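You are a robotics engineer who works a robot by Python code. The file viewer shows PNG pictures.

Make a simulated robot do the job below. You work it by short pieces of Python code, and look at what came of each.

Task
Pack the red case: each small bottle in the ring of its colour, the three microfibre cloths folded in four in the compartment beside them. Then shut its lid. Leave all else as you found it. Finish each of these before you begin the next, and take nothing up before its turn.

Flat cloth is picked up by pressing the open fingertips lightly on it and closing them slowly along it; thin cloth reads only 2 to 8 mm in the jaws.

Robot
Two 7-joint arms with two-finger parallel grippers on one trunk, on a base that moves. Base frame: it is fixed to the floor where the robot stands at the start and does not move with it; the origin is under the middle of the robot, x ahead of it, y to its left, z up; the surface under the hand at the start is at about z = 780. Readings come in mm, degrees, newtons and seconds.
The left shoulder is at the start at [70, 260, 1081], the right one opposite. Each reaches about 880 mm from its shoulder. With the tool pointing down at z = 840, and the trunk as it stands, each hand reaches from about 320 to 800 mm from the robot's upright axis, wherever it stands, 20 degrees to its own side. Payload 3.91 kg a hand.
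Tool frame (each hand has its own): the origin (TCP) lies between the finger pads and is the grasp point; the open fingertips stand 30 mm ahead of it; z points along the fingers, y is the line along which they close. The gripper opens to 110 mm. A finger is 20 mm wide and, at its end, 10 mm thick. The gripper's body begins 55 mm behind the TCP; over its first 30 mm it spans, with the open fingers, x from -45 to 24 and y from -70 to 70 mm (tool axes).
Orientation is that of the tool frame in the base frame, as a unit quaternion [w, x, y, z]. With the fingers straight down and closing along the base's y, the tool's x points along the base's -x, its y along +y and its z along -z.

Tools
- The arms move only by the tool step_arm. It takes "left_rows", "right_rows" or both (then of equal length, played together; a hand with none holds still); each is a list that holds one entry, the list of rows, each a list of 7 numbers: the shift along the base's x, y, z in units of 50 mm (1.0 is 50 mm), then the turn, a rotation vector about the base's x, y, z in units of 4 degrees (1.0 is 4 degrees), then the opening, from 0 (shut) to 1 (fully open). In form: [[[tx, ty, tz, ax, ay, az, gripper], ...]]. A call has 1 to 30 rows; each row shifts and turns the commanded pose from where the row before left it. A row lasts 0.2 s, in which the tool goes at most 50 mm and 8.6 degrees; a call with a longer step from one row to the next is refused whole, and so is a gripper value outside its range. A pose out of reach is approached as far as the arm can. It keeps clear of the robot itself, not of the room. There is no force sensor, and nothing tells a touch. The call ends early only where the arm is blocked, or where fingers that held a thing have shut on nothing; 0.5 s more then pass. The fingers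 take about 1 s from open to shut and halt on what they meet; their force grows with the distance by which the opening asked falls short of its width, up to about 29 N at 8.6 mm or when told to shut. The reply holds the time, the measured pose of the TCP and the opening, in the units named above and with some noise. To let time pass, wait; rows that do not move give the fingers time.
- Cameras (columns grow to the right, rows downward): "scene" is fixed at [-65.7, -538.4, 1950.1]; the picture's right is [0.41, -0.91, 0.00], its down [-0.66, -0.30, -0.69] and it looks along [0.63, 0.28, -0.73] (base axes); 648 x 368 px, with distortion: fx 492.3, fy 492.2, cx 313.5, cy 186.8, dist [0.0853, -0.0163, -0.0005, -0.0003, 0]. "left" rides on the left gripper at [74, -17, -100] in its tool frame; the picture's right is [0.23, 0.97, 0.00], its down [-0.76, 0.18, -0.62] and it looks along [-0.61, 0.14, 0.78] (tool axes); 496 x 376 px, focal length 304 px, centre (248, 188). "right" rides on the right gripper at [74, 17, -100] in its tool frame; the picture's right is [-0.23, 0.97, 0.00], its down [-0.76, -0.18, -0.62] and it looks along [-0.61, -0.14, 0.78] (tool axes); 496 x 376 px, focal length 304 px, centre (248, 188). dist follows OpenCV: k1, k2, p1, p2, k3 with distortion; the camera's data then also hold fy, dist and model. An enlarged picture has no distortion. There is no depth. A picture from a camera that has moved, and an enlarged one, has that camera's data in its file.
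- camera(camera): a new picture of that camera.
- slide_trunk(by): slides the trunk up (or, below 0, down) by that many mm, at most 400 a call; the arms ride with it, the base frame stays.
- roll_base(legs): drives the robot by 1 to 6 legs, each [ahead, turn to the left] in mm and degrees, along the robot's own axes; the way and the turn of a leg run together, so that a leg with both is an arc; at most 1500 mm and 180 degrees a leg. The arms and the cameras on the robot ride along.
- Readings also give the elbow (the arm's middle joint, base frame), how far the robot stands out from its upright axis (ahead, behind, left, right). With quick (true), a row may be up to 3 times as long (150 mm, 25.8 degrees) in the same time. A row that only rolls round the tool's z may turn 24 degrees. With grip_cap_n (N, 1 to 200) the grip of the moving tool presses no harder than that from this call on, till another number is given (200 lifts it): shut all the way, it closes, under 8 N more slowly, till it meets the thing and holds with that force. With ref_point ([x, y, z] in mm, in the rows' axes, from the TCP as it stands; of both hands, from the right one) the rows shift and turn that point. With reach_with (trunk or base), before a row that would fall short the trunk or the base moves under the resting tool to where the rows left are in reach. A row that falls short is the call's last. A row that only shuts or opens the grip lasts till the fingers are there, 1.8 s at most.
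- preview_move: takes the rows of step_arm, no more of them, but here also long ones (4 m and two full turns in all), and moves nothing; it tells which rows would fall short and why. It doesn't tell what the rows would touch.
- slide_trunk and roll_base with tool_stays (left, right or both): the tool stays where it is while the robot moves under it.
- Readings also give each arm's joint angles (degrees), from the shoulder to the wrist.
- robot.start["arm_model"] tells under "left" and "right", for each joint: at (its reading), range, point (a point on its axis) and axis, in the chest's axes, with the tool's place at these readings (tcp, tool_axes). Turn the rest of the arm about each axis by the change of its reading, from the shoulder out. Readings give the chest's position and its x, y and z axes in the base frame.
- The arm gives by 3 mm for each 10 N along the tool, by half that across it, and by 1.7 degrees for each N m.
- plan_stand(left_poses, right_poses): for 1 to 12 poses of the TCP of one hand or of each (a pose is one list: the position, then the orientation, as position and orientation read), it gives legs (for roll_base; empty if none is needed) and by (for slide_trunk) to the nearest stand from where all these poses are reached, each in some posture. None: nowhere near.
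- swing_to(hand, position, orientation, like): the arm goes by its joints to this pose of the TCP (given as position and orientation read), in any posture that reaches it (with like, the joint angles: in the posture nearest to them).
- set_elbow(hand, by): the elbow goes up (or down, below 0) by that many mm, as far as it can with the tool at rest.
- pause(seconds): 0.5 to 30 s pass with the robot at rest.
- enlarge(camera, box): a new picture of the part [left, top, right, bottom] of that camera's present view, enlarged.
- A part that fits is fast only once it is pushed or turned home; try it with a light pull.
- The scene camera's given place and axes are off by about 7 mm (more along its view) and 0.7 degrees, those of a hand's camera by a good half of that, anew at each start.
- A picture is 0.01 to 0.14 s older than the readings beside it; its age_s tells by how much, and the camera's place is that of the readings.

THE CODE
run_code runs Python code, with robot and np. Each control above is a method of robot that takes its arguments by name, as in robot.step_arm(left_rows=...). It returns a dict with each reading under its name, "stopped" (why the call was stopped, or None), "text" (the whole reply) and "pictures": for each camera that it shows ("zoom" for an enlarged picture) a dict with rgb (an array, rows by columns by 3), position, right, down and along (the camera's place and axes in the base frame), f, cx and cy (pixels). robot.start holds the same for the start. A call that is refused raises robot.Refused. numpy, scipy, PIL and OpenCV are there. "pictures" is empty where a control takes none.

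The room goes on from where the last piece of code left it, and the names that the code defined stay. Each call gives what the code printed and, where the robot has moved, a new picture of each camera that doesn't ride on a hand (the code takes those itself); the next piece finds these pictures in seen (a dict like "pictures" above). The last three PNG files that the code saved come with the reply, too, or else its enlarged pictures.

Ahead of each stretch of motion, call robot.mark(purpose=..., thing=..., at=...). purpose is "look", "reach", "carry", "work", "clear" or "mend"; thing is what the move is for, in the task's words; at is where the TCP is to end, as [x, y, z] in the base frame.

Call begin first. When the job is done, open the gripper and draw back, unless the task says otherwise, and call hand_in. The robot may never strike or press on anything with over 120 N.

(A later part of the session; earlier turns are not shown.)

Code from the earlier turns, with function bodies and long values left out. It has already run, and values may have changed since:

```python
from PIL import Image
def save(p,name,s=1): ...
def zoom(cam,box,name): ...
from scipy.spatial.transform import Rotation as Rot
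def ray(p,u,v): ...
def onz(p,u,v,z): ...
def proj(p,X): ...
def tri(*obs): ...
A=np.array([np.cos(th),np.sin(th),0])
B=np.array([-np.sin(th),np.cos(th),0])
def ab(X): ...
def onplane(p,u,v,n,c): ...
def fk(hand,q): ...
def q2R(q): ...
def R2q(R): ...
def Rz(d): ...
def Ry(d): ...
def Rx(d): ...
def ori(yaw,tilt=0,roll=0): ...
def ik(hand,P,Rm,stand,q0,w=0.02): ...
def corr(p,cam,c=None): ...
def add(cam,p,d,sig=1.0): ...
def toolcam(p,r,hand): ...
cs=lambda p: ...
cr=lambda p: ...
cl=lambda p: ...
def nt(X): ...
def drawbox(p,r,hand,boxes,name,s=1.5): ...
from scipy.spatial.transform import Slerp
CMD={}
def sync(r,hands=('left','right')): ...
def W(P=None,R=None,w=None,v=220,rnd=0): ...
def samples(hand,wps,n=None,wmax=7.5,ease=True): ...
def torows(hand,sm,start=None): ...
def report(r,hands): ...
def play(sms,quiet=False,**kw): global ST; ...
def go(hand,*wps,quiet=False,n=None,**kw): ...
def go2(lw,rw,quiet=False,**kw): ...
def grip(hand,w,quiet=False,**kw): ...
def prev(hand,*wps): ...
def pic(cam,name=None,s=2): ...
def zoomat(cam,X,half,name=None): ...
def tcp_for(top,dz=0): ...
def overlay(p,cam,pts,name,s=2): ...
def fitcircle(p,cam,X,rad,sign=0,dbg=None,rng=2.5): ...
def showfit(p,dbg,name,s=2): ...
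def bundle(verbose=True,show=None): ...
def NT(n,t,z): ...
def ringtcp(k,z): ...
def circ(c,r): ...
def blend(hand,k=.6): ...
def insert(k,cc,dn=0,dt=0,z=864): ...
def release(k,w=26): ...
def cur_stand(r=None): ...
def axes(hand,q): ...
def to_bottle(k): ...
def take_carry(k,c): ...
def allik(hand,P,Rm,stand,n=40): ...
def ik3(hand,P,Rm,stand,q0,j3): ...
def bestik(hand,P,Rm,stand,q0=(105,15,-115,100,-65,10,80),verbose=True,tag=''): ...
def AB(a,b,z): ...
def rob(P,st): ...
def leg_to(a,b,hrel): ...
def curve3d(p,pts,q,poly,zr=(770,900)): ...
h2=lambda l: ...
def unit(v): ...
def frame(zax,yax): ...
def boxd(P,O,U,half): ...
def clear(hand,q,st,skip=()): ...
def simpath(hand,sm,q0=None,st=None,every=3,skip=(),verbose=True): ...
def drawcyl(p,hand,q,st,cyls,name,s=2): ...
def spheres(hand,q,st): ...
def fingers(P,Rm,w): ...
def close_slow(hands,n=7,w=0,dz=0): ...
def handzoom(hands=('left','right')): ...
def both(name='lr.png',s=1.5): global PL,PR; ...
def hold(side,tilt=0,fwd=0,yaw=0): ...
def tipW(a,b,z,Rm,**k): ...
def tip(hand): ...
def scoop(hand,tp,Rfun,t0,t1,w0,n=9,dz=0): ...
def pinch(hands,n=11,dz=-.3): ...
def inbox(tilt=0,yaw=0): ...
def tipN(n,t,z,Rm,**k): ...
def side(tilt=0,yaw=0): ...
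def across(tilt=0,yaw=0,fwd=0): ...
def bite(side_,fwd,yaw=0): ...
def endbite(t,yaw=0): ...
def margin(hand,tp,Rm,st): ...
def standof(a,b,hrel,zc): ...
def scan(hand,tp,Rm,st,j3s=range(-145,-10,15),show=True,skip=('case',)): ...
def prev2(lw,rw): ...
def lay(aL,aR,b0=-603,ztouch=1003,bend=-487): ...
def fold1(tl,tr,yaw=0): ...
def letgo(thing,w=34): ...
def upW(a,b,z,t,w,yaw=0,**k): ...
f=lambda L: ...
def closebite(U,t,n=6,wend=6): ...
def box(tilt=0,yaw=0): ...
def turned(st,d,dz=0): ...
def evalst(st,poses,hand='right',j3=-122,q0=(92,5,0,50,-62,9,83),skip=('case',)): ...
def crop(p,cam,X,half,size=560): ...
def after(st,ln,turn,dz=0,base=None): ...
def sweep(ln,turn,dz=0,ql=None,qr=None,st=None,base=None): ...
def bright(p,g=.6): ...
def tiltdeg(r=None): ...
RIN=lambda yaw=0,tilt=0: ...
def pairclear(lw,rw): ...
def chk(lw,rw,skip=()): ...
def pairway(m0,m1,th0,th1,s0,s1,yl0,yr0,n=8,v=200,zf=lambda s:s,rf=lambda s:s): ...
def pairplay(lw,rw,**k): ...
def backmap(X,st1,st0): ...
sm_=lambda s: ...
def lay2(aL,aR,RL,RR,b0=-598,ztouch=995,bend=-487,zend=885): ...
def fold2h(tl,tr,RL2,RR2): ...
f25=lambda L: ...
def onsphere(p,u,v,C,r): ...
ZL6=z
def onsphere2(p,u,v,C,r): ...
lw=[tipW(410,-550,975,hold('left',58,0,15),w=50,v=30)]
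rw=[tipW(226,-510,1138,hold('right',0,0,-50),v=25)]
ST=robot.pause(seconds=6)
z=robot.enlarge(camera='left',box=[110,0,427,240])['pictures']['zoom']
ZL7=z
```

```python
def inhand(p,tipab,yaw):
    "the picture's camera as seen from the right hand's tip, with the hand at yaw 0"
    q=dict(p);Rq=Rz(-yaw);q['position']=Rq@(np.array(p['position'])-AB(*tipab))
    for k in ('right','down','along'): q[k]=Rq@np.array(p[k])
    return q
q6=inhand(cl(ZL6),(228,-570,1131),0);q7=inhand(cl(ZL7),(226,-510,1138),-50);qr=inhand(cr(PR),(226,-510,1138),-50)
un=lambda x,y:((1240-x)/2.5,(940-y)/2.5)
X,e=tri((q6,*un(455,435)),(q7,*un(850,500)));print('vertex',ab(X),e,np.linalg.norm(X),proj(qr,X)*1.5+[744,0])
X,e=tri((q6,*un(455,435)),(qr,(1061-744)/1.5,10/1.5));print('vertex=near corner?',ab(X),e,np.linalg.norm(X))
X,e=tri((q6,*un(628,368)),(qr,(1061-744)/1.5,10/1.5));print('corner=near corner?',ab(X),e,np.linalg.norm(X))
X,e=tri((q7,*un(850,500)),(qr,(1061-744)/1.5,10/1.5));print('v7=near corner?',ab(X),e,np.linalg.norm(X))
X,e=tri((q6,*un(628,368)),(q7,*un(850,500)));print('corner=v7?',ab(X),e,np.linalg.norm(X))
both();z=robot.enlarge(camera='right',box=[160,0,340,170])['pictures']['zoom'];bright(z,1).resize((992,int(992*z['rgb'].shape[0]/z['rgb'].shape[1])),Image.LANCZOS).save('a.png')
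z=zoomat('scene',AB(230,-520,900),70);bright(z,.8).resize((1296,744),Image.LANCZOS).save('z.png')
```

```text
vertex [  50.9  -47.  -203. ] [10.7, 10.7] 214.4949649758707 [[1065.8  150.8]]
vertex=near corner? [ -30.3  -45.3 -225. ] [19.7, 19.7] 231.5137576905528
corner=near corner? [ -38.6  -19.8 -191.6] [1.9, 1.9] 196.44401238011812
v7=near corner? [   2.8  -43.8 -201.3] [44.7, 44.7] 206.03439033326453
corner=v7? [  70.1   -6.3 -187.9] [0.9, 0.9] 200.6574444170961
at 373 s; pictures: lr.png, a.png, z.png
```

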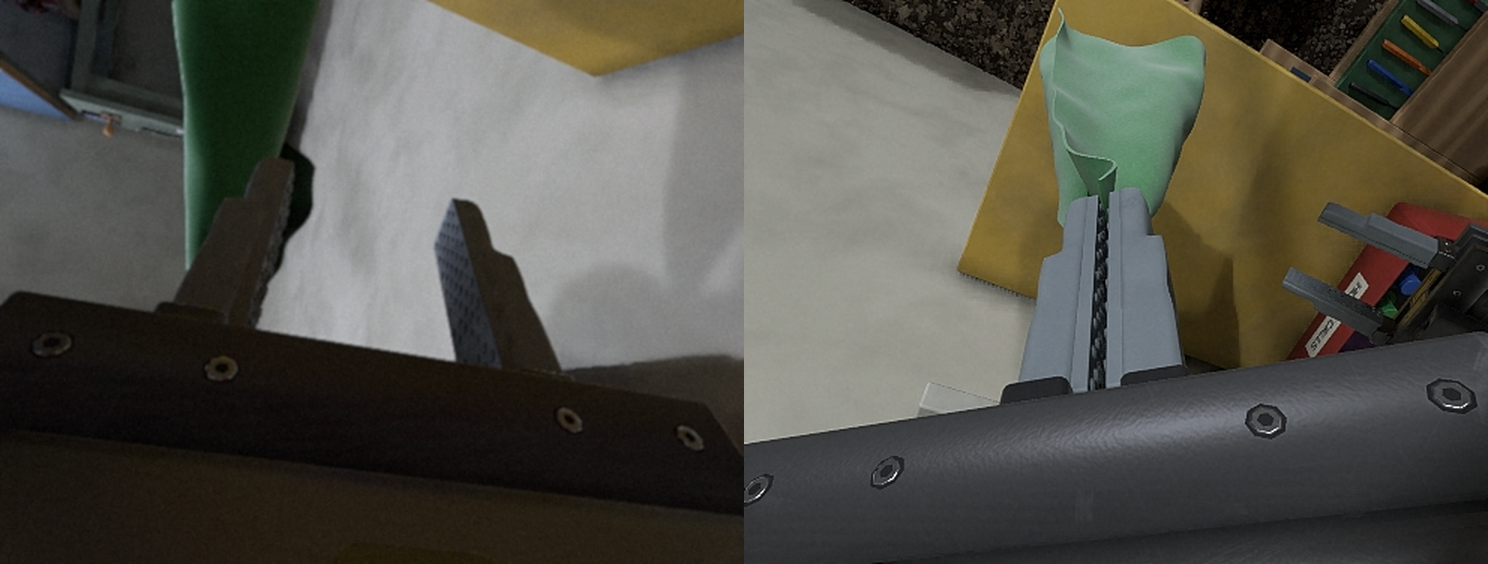

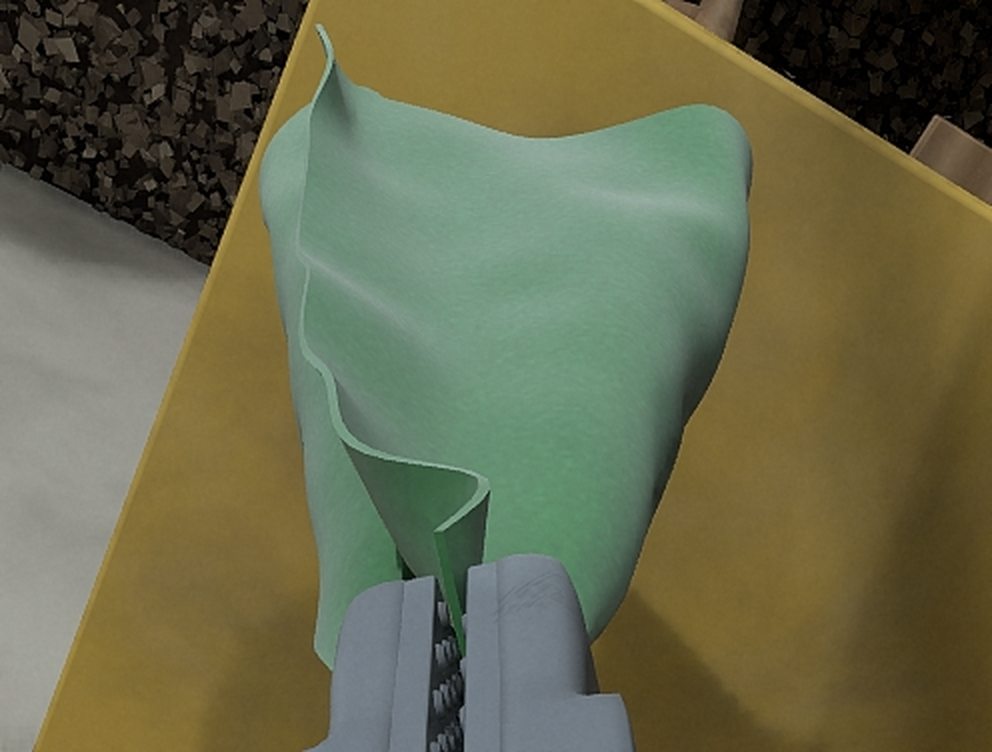

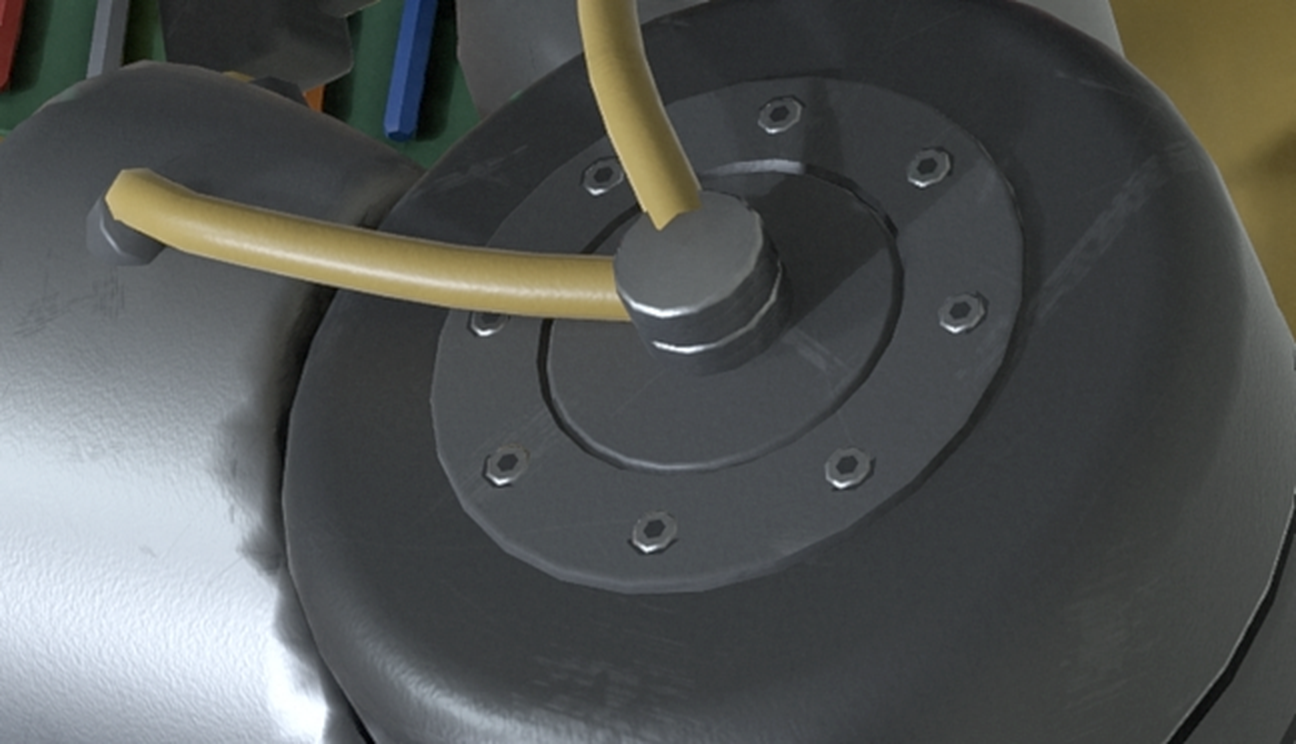

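```python
X,e=tri((q6,*un(628,368)),(q7,*un(850,500)));C3=AB(226,-510,1138)+Rz(-50)@X;print(ab(C3))
Rm=hold('left',66,0,-12);tg=C3-11*Rm[:,0]+15*Rm[:,2];pre=tg-60*Rm[:,2]-B*4
w=tipW(*ab(pre),Rm,w=36,v=80);simpath('left',samples('left',[w,tipW(*ab(tg),Rm)]));r=prev('left',w,tipW(*ab(tg),Rm))
if 'every row is in reach' in r['text']:
    robot.mark(purpose='mend',thing='green microfibre cloth',at=(tg-29*Rm[:,2]).tolist())
    go('left',w);both();z=robot.enlarge(camera='left',box=[110,0,427,240])['pictures']['zoom'];bright(z,.55).resize((1240,940),Image.LANCZOS).rotate(180).save('a.png');ZL8=z
    print(np.array([1240,940])-proj(cl(z),C3)[0]*2.5)
```

```text
[ 266.3 -567.8  950.1]
left rows 10 end q [ 64.  16. -98.  90. -20.  15.  53.] elb [ 720. -529. 1154.] err 0.0 [(14, 'wallshelf', 'J5', 7), (24, 'rod1', 'J5', 7), (60, 'lid', 'elbow', 2), (70, 'back', 'elbow', 0)]
every row is in reach
t374.9 left P [ 480.9 -466.8  991.2] err [-0.5  0.   1. ] 0.3deg w 37.2 q [67, 23, -97, 95, -22, 18, 54] elb [ 768. -525. 1179.]
[729.7 627.1]
at 375 s; pictures: scene, lr.png, a.png
```

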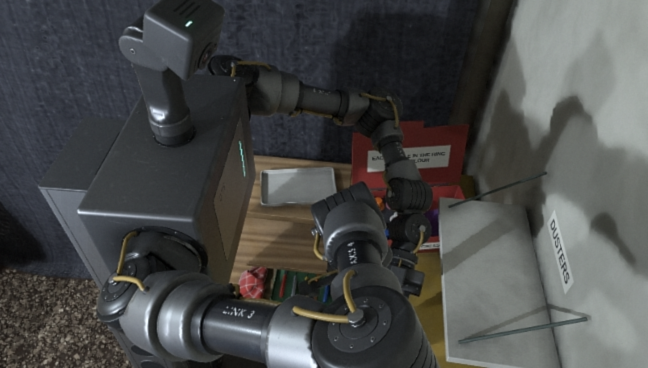

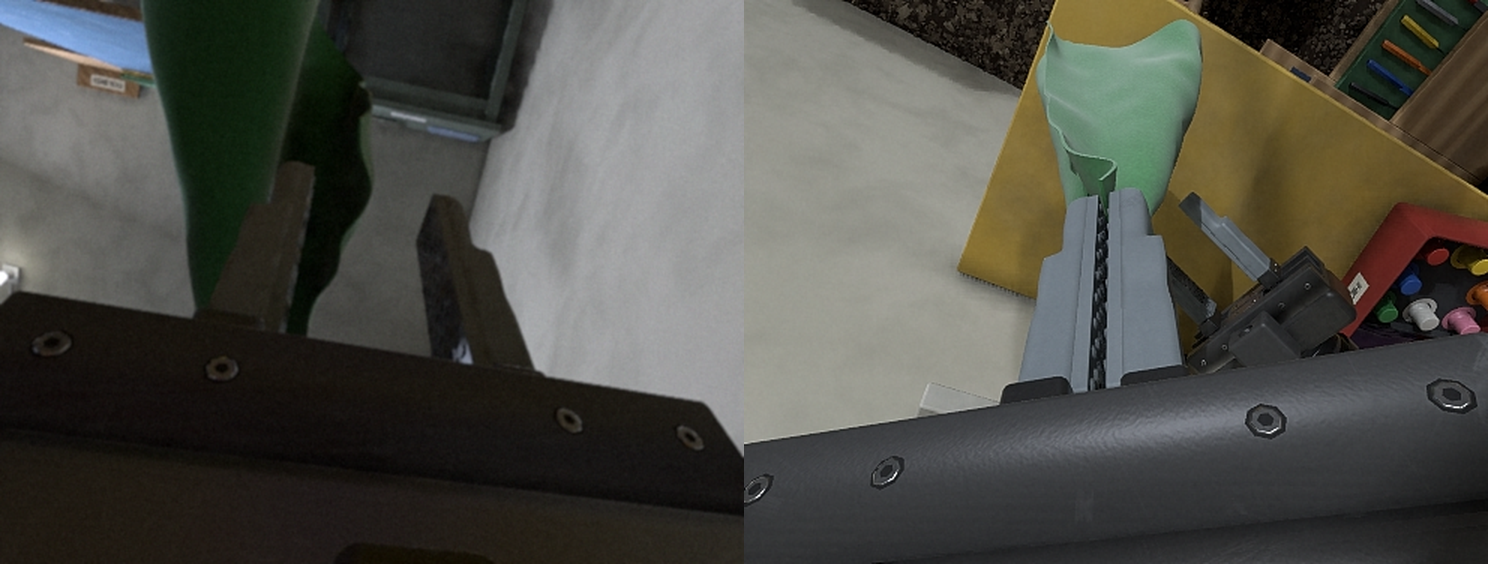

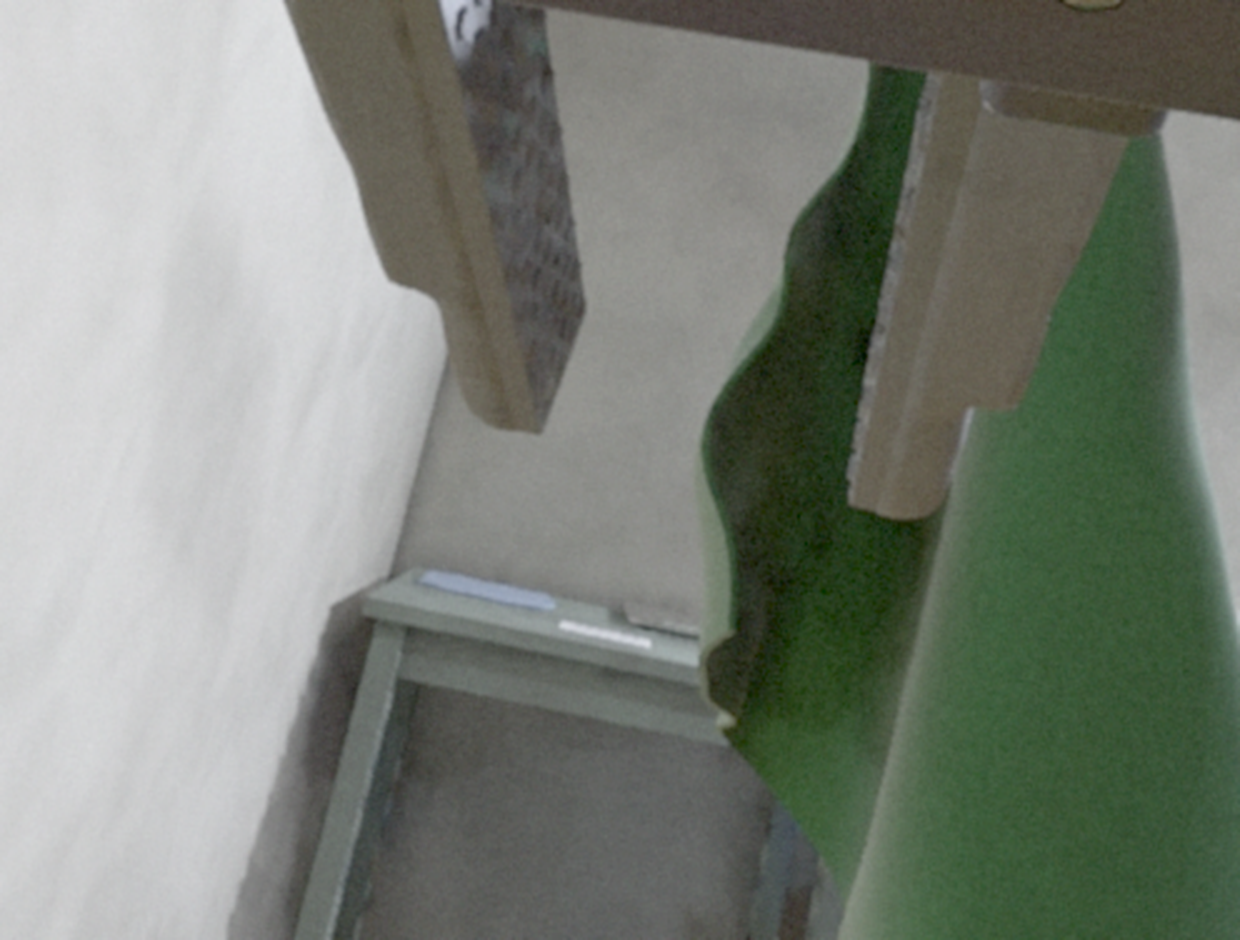

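```python
q8=inhand(cl(ZL8),(226,-510,1138),-50)
X,e=tri((q6,*un(628,368)),(q7,*un(850,500)),(q8,*un(733,633)));C3=AB(226,-510,1138)+Rz(-50)@X;print(ab(C3),e)
Rm=hold('left',69,0,-4);tg=C3-11*Rm[:,0]+17*Rm[:,2]-B*2
wps=[tipW(*ab(tg-25*Rm[:,2]),Rm,w=36,v=70),tipW(*ab(tg),Rm,v=50)];simpath('left',samples('left',wps))
z=robot.enlarge(camera='left',box=[110,0,427,240])['pictures']['zoom'];bright(z,.55).resize((1240,940),Image.LANCZOS).rotate(180).save('b.png')
go('left',*wps);z=robot.enlarge(camera='left',box=[150,40,361,200])['pictures']['zoom'];bright(z,.55).resize((1240,940),Image.LANCZOS).rotate(180).save('a.png');both()
```

```text
[ 266.3 -567.5  949.9] [0.7, 1.2, 0.6]
left rows 7 end q [ 60.  18. -96.  94. -15.   7.  54.] elb [ 735. -512. 1131.] err 0.0 [(19, 'wallshelf', 'J5', 0), (29, 'rod1', 'J5', 0), (69, 'lid', 'elbow', 3)]
t376.8 left P [ 424.9 -468.2  965.3] err [-0.1 -0.   0.8] 0.3deg w 37.2 q [60, 18, -97, 94, -14, 7, 54] elb [ 735. -512. 1133.]
at 377 s; pictures: scene, b.png, a.png, lr.png
```

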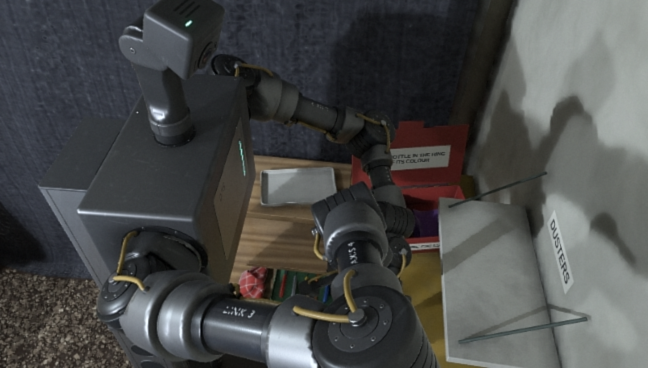

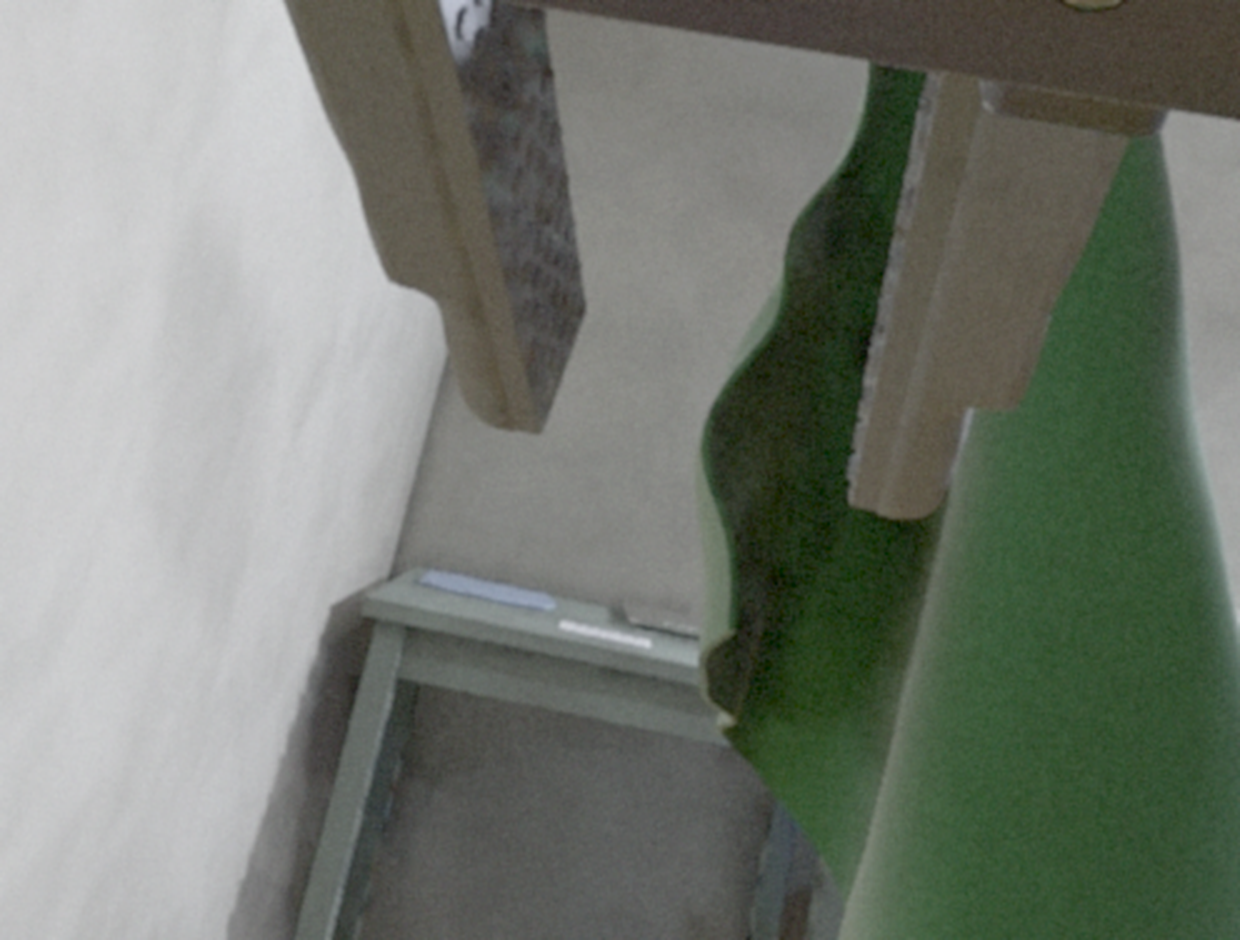

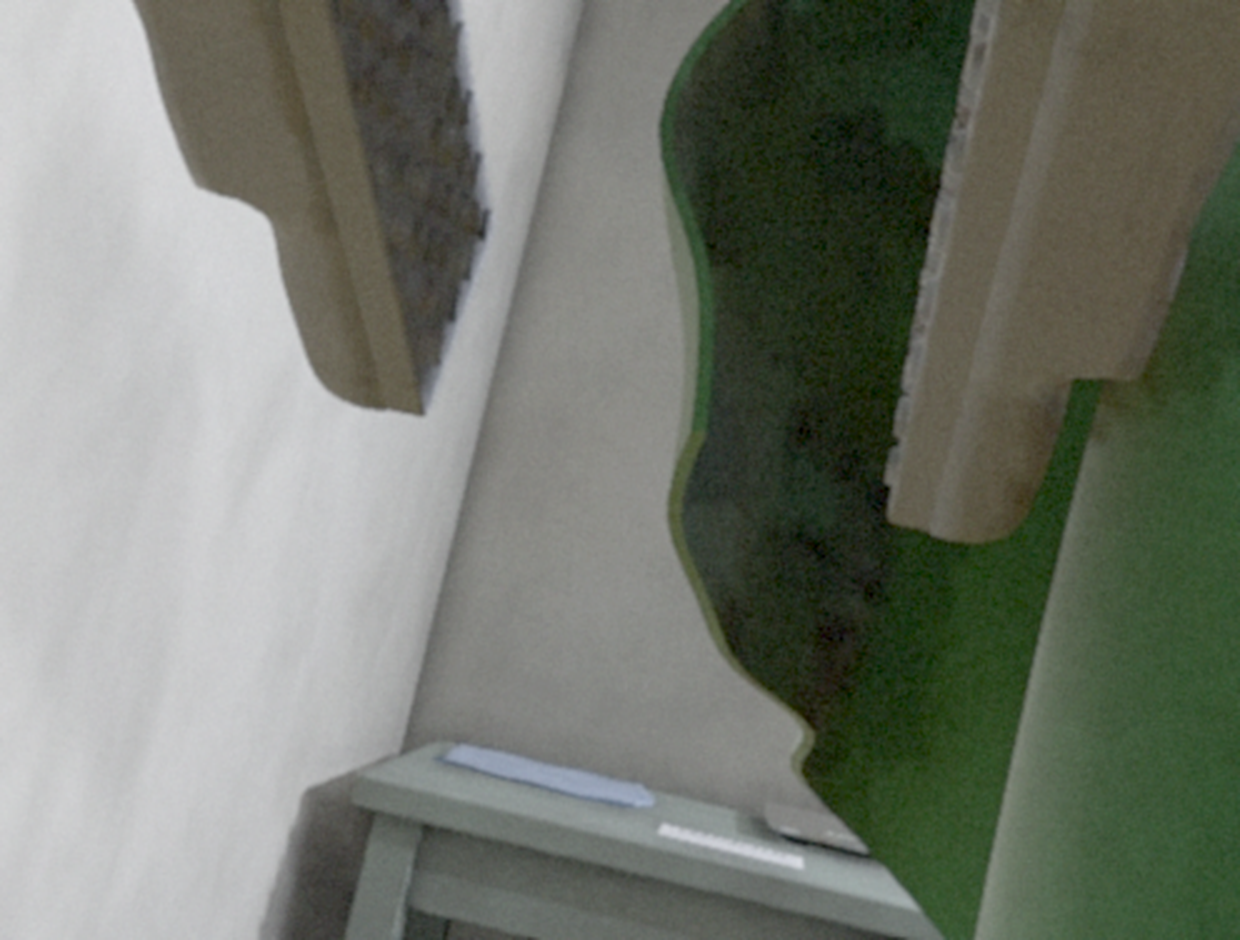

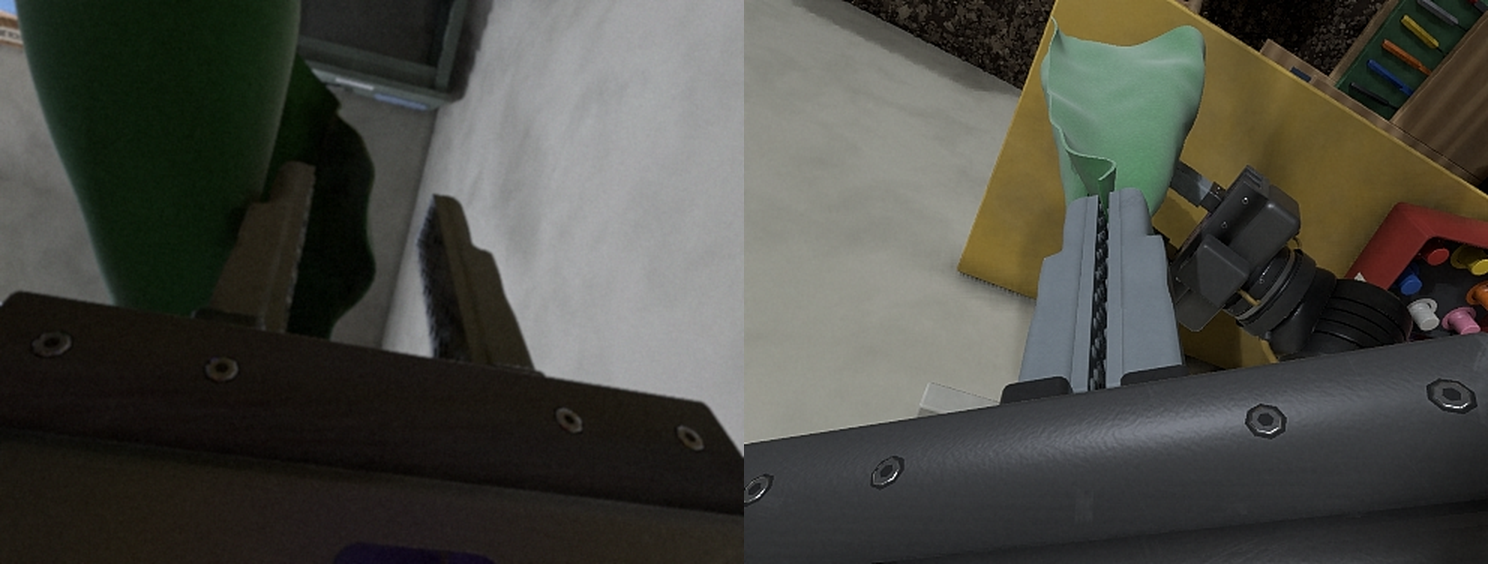

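```python
ZL9=z;q9=inhand(cl(ZL9),(226,-510,1138),-50)
X,e=tri((q6,*un(628,368)),(q7,*un(850,500)),(q8,*un(733,633)),(q9,*un(703,432)));C3=AB(226,-510,1138)+Rz(-50)@X
X2,e2=tri((q8,*un(733,633)),(q9,*un(703,432)));C3b=AB(226,-510,1138)+Rz(-50)@X2
Rm=CMD['left'][1];tp=CMD['left'][0]+29*Rm[:,2]
print(ab(C3),e,Rm.T@(C3-tp),ab(C3b),e2,Rm.T@(C3b-tp))
d=Rm.T@(C3b-tp)
if abs(d[0]-11)<7 and -26<d[2]<-9:
    pinch(['left'],n=3,dz=0);z=robot.enlarge(camera='left',box=[150,40,361,200])['pictures']['zoom'];bright(z,.55).resize((1240,940),Image.LANCZOS).rotate(180).save('a.png')
```

```text
[ 265.6 -567.1  949.4] [0.3, 1.8, 0.1, 1.4] [ 11.2  -2.4 -16.1] [ 260.9 -566.4  948.8] [0.1, 0.1] [ 10.   -2.8 -11.4]
t378.5 left P [ 425.  -469.1  964.6] err [ 0.  -0.9  0.1] 0.3deg w 1.8 q [60, 18, -97, 94, -14, 7, 54] elb [ 735. -513. 1133.]
at 379 s; pictures: scene, a.png
```

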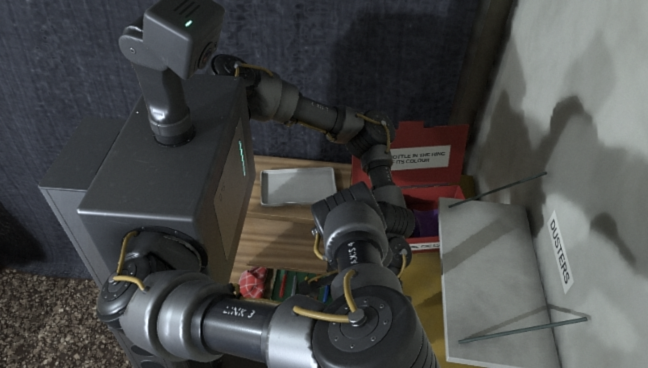

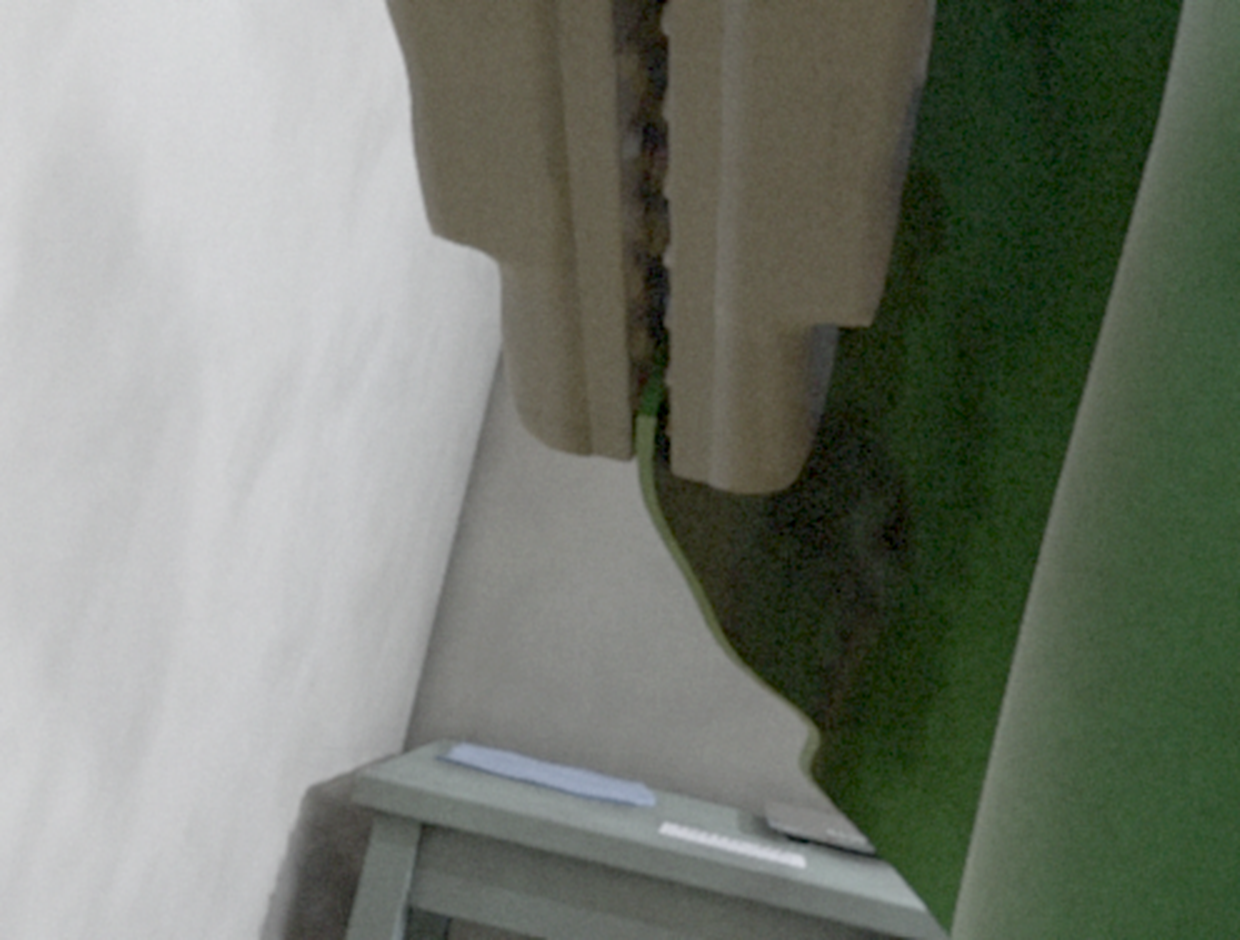

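```python
l0,r0=tip('left'),tip('right');l1=np.array([369,-600,1062.]);r1=np.array([157,-600,1062.])
RL1=hold('left',0,10);RR1=hold('right',0,10)
sL=Slerp([0,1],Rot.from_matrix([CMD['left'][1],RL1]));sR=Slerp([0,1],Rot.from_matrix([CMD['right'][1],RR1]))
d0=l0-r0;d1=l1-r1;n=18;sl=[];sr=[]
for s in np.linspace(0,1,n+1)[1:]:
    k=.5*s+.5*sm_(s);m=(l0+r0)/2+((l1+r1)/2-(l0+r0)/2)*np.array([k,k**3,k])+np.array([0,0,30*np.sin(np.pi*k)]);d=unit(unit(d0)*(1-k)+unit(d1)*k)*(np.linalg.norm(d0)*(1-k*k)+np.linalg.norm(d1)*k*k)
    Rl=sL(k).as_matrix();Rr=sR(k).as_matrix();sl.append((AB(*(m+d/2))-29*Rl[:,2],Rl,0));sr.append((AB(*(m-d/2))-29*Rr[:,2],Rr,0))
simpath('left',sl);simpath('right',sr);r=robot.preview_move(left_rows=[torows('left',sl)],right_rows=[torows('right',sr)]);print(r['text'])
```

```text
left rows 18 end q [ 107.   -4. -105.  104.  -74.    3.  106.] elb [ 593. -562. 1421.] err 0.0 [(47, 'wallshelf', 'J5', 1), (56, 'rod1', 'J5', 2), (84, 'lid', 'elbow', 0), (119, 'rod2', 'housing', 17)]
right rows 18 end q [ 110.   35. -111.  130.  -73.   -4.   95.] elb [ -66. -533. 1420.] err 0.0 [(61, 'wallshelf', 'housing', 17), (65, 'rod2', 'housing', 17), (225, 'wall', 'housing', 17)]
every row is in reach
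at 381 s; pictures: scene
```

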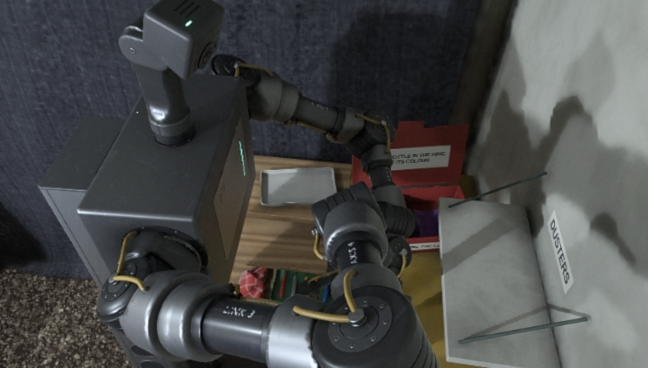

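```python
robot.mark(purpose='mend',thing='green microfibre cloth',at=sl[-1][0].tolist())
play({'left':sl,'right':sr});both()
```

```text
t385.0 left P [ 523.4 -466.  1090.7] err [-0.2 -1.3  0.1] 0.3deg w 1.8 q [109, -4, -107, 105, -70, 4, 107] elb [ 590. -558. 1433.]
t385.0 right P [ 319.5 -525.7 1090.1] err [-0.9 -0.4 -0.5] 0.1deg w 1.8 q [112, 34, -114, 130, -71, -4, 95] elb [ -62. -531. 1431.]
at 385 s; pictures: scene, lr.png
```

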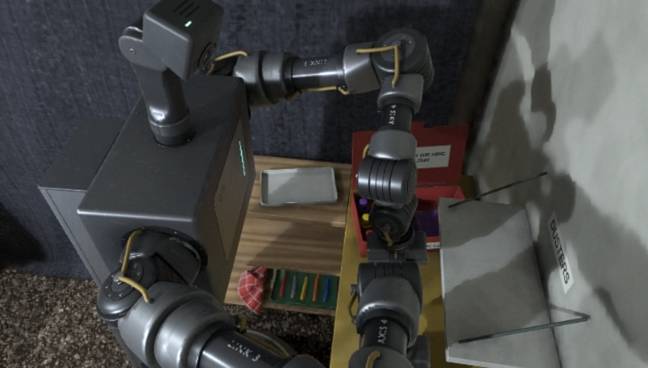

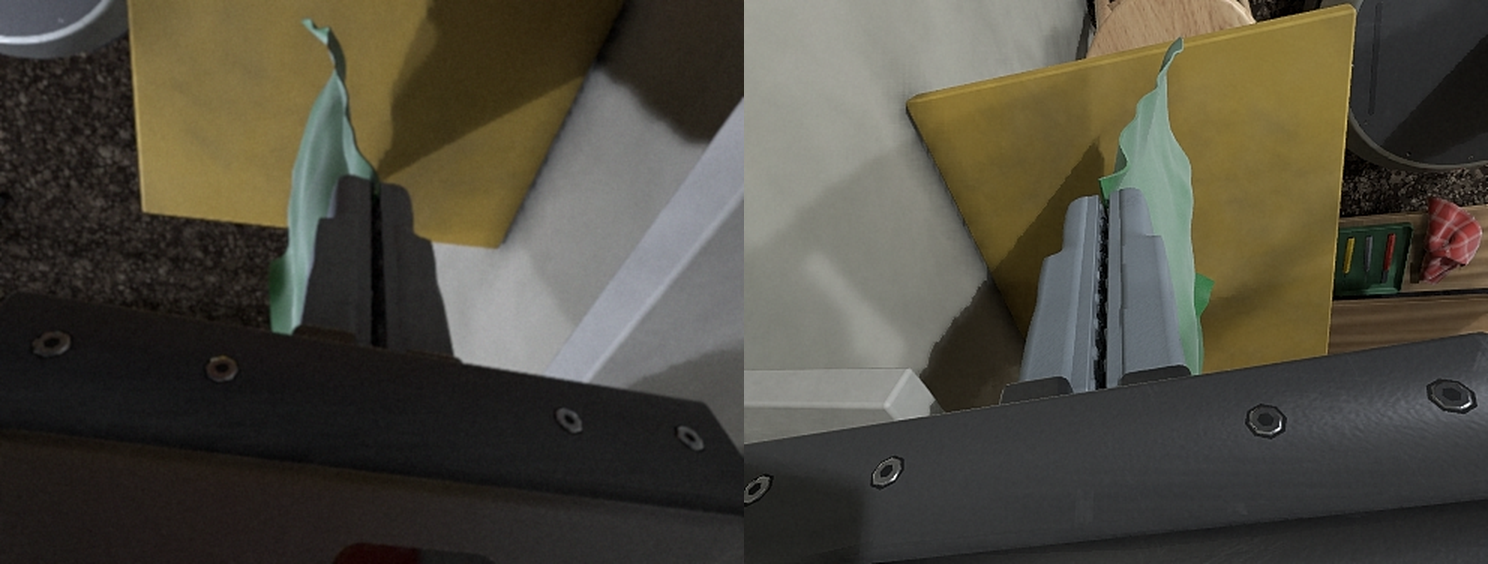

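```python
both()
zl=robot.enlarge(camera='left',box=[140,0,300,230])['pictures']['zoom'];zr=robot.enlarge(camera='right',box=[200,0,360,230])['pictures']['zoom']
o=Image.new('RGB',(zl['rgb'].shape[1]*4,zl['rgb'].shape[0]*2));o.paste(Image.fromarray(zl['rgb']).resize((zl['rgb'].shape[1]*2,zl['rgb'].shape[0]*2),Image.LANCZOS),(0,0));o.paste(Image.fromarray(zr['rgb']).resize((zl['rgb'].shape[1]*2,zl['rgb'].shape[0]*2),Image.LANCZOS),(zl['rgb'].shape[1]*2,0));o.save('a.png');print(zl['rgb'].shape)
```

```text
(376, 496, 3)
at 387 s; pictures: lr.png, a.png
```

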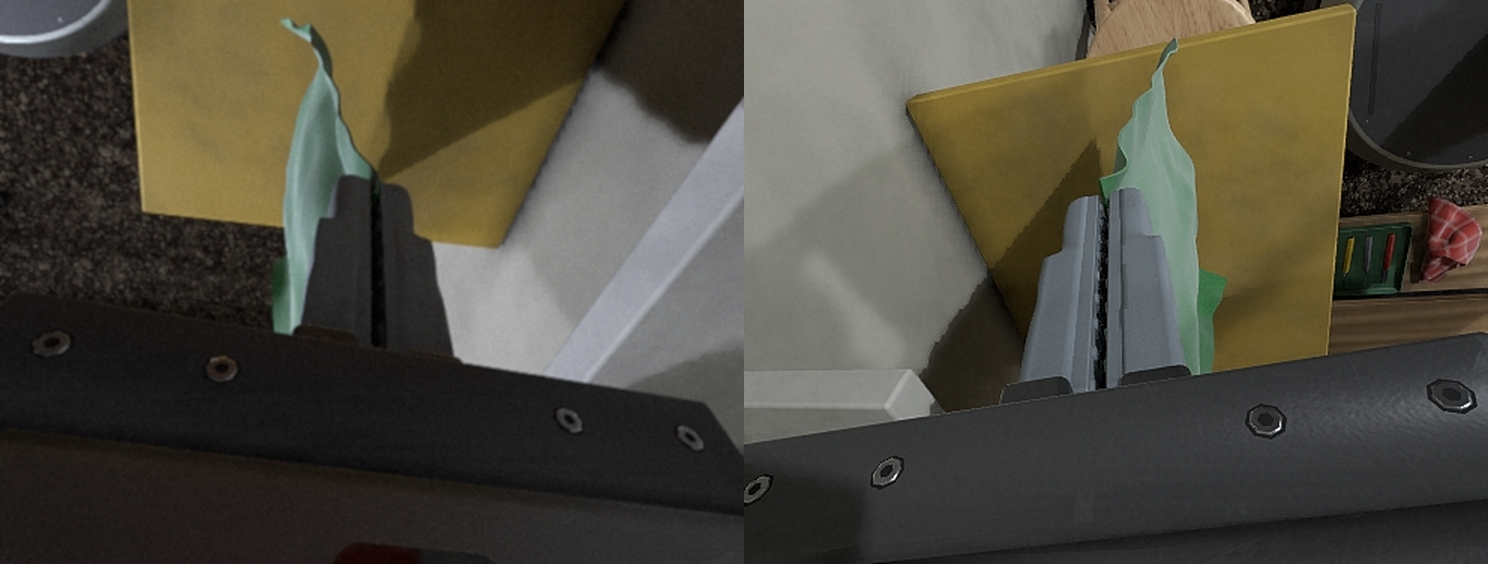

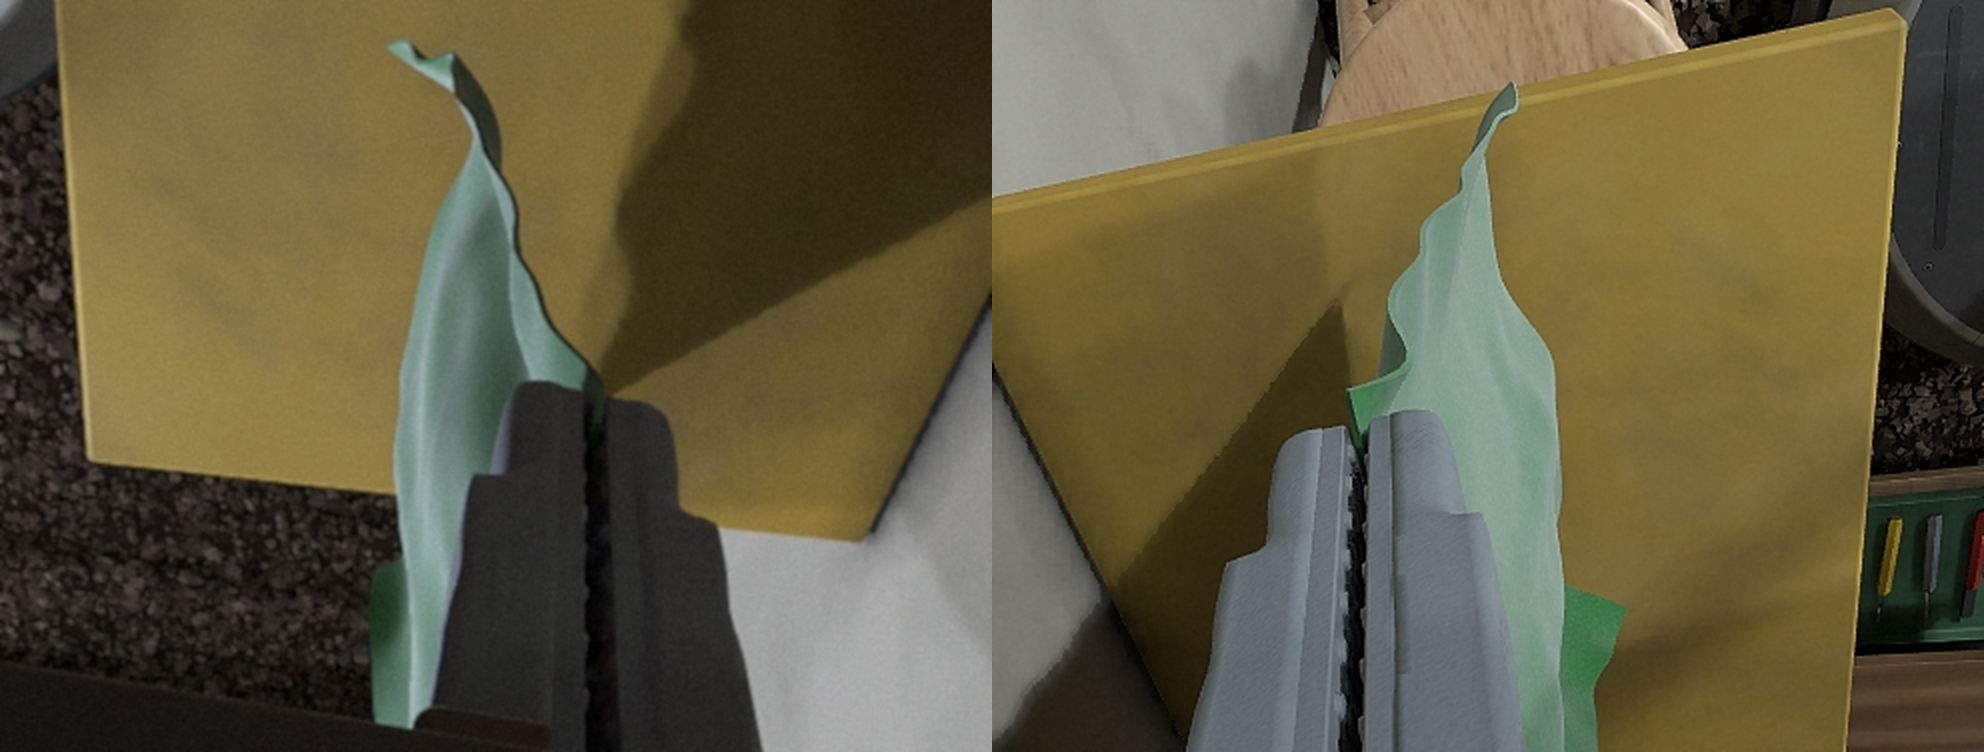

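```python
X1,e1=tri((cl(zl),389/2,47/2),(cr(zr),(1625-992)/2,606/2));X2,e2=tri((cl(zl),373/2,572/2),(cr(zr),(1514-992)/2,84/2))
print(ab(X1),e1,ab(X2),e2,np.linalg.norm(X1-X2),tip('left'),tip('right'))
```

```text
[ 372.7 -578.5  833. ] [0.1, 0.1] [ 158.  -596.1  823.5] [0.0, 0.0] 215.6060759811745 [ 369. -600. 1062.] [ 157. -600. 1062.]
at 387 s; pictures: none, as the robot has not moved
```

```python
def way(a,side_): return [tipW(a,-500,1045,hold(side_,0,4),v=110,rnd=10),tipW(a,-478,1031,hold(side_,0,0),v=60),tipW(a,-479,1030,hold(side_,0,0),v=3),tipW(a,-538,1003,hold(side_,0,0),v=70,rnd=15),tipW(a,-572,972,hold(side_,0,4),v=80)]
lw=way(363,'left');rw=way(157,'right');chk(lw,rw);r=prev2(lw,rw)
robot.mark(purpose='work',thing='green microfibre cloth',at=AB(363,-600,926).tolist())
go2(lw,rw);both()
```

```text
left rows 18 end q [  99.   -7. -113.  101.  -66.    0.  105.] elb [ 575. -571. 1365.] err 0.0 [(56, 'wallshelf', 'housing', 17), (116, 'rod2', 'housing', 17), (150, 'rod1', 'cam', 17)]
right rows 18 end q [ 115.   20. -147.  127.  -39.   -9.   94.] elb [  13. -557. 1452.] err 5.5 [(56, 'wallshelf', 'housing', 17), (69, 'rod2', 'housing', 17), (235, 'wall', 'housing', 0)]
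pair (110, 'J6', 'J6', 15)
right hand would fall short: row 6 (row 6: joint 3, 4 at its end (1 is at the shoulder); short by 14.0 mm and 2.0 degrees; another posture of the arm reaches the last pose; with reach_with the robot looks for a place from which the rows are in reach)
t388.8 left P [ 487.1 -366.6 1068.4] err [-23.6  75.9  67.5] 1.4deg w 1.8 q [108, -8, -106, 119, -66, 5, 124] elb [ 563. -554. 1430.]
t388.8 right P [ 294.2 -437.4 1072.7] err [-19.1  64.   71.8] 0.2deg w 1.8 q [129, 18, -147, 144, -38, -9, 106] elb [  23. -519. 1528.]
at 389 s; pictures: scene, lr.png
```

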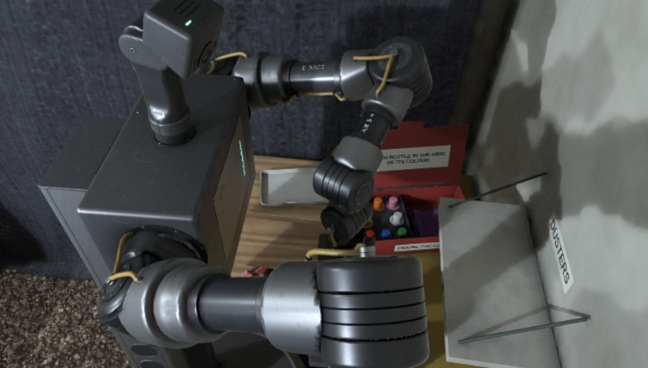

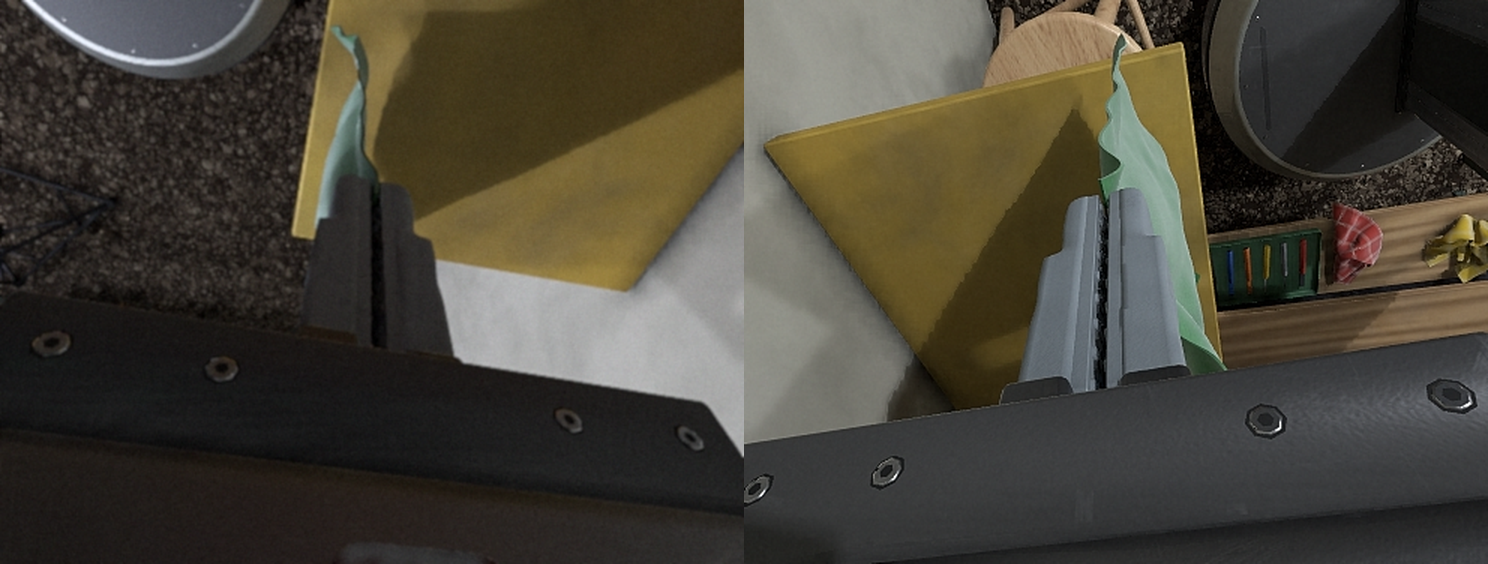

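```python
print(ST['text']);sync(ST);print(tip('left'),tip('right'))
def okprev(lw=None,rw=None):
    r=prev2(lw,rw) if lw and rw else (prev('left',*lw) if lw else prev('right',*rw))
    return r is not None and 'every row is in reach' in r['text']
def way(a,side_): return [tipW(a,-501,1024,hold(side_,0,0),v=50,rnd=4),tipW(a,-556,1000,hold(side_,0,0),v=70,rnd=15),tipW(a,-586,970,hold(side_,0,4),v=80)]
lw=way(363,'left');rw=way(157,'right');chk(lw,rw);prev2(lw,rw)
```

```text
t: 388.8
left_position: [487.1, -366.6, 1068.4]
left_orientation: [0.022, 0.989, 0.144, 0.004]
left_width: 1.8
left_joint angles: [108.5, -8.5, -106.3, 118.7, -66.3, 5.1, 124.1]
left_elbow: [698.0, -370.0, 1430.0]
right_position: [294.2, -437.4, 1072.7]
right_orientation: [0.004, -0.144, 0.989, -0.033]
right_width: 1.8
right_joint angles: [128.6, 18.5, -146.6, 143.8, -37.9, -8.7, 105.6]
right_elbow: [170.0, -491.0, 1528.0]
right hand out of reach, approached as far as the arm can: row 6 (row 6: joint 3, 4 at its end (1 is at the shoulder); short by 14.0 mm and 2.0 degrees)
left joints allow a turn about the tool's z of: [300.0, -50.0]
right joints allow a turn about the tool's z of: [60.0, -270.0]
trunk travel left (down, up): [-831.0, 109.0]
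robot x, y, heading: [398.1, -27.1, -71.6]
stands out: [500.0, 280.0, 320.0, 440.0]
chest position: [398.3, -24.7, 1320.8]
chest axes: [[0.317, -0.9484, -0.0004], [0.9484, 0.317, 0.0], [0.0001, -0.0004, 1.0]]
[ 362.1 -491.8 1039.4] [ 156.9 -505.1 1043.8]
left rows 10 end q [ 101.   -8. -117.   99.  -62.    2.  104.] elb [ 570. -569. 1375.] err 0.0 [(42, 'wallshelf', 'housing', 9), (109, 'rod2', 'housing', 9), (138, 'rod1', 'cam', 9)]
right rows 10 end q [ 115.   20. -147.  124.  -38.   -7.   92.] elb [  13. -558. 1449.] err 0.0 [(42, 'wallshelf', 'housing', 9), (56, 'rod2', 'housing', 9), (229, 'wall', 'housing', 9)]
pair (110, 'J6', 'J6', 6)
every row is in reach
at 392 s; pictures: scene
```

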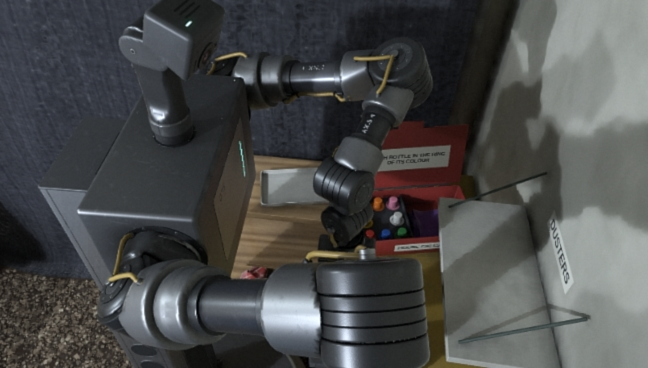

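```python
def prev2(lw,rw):
    n=min(30,max(len(samples('left',lw)),len(samples('right',rw))))
    r=robot.preview_move(left_rows=[torows('left',samples('left',lw,n))],right_rows=[torows('right',samples('right',rw,n))]);print(r['text']);return r
_play0=play
def play(sms,quiet=False,**kw):
    r=_play0(sms,quiet,**kw)
    if 'out of reach' in r['text']:
        sync(r,list(sms));print(r['text']);raise RuntimeError('fell short')
    return r
go2(lw,rw);both()
```

```text
t394.0 left P [ 515.3 -456.   999.1] err [ 0.6 -0.1  0.2] 0.3deg w 1.8 q [100, -8, -117, 99, -62, 2, 103] elb [ 573. -568. 1375.]
t394.0 right P [ 316.8 -514.8  999.3] err [-0.5 -0.   0.4] 0.4deg w 1.8 q [104, 31, -125, 124, -60, -9, 89] elb [ -46. -553. 1383.]
at 394 s; pictures: scene, lr.png
```

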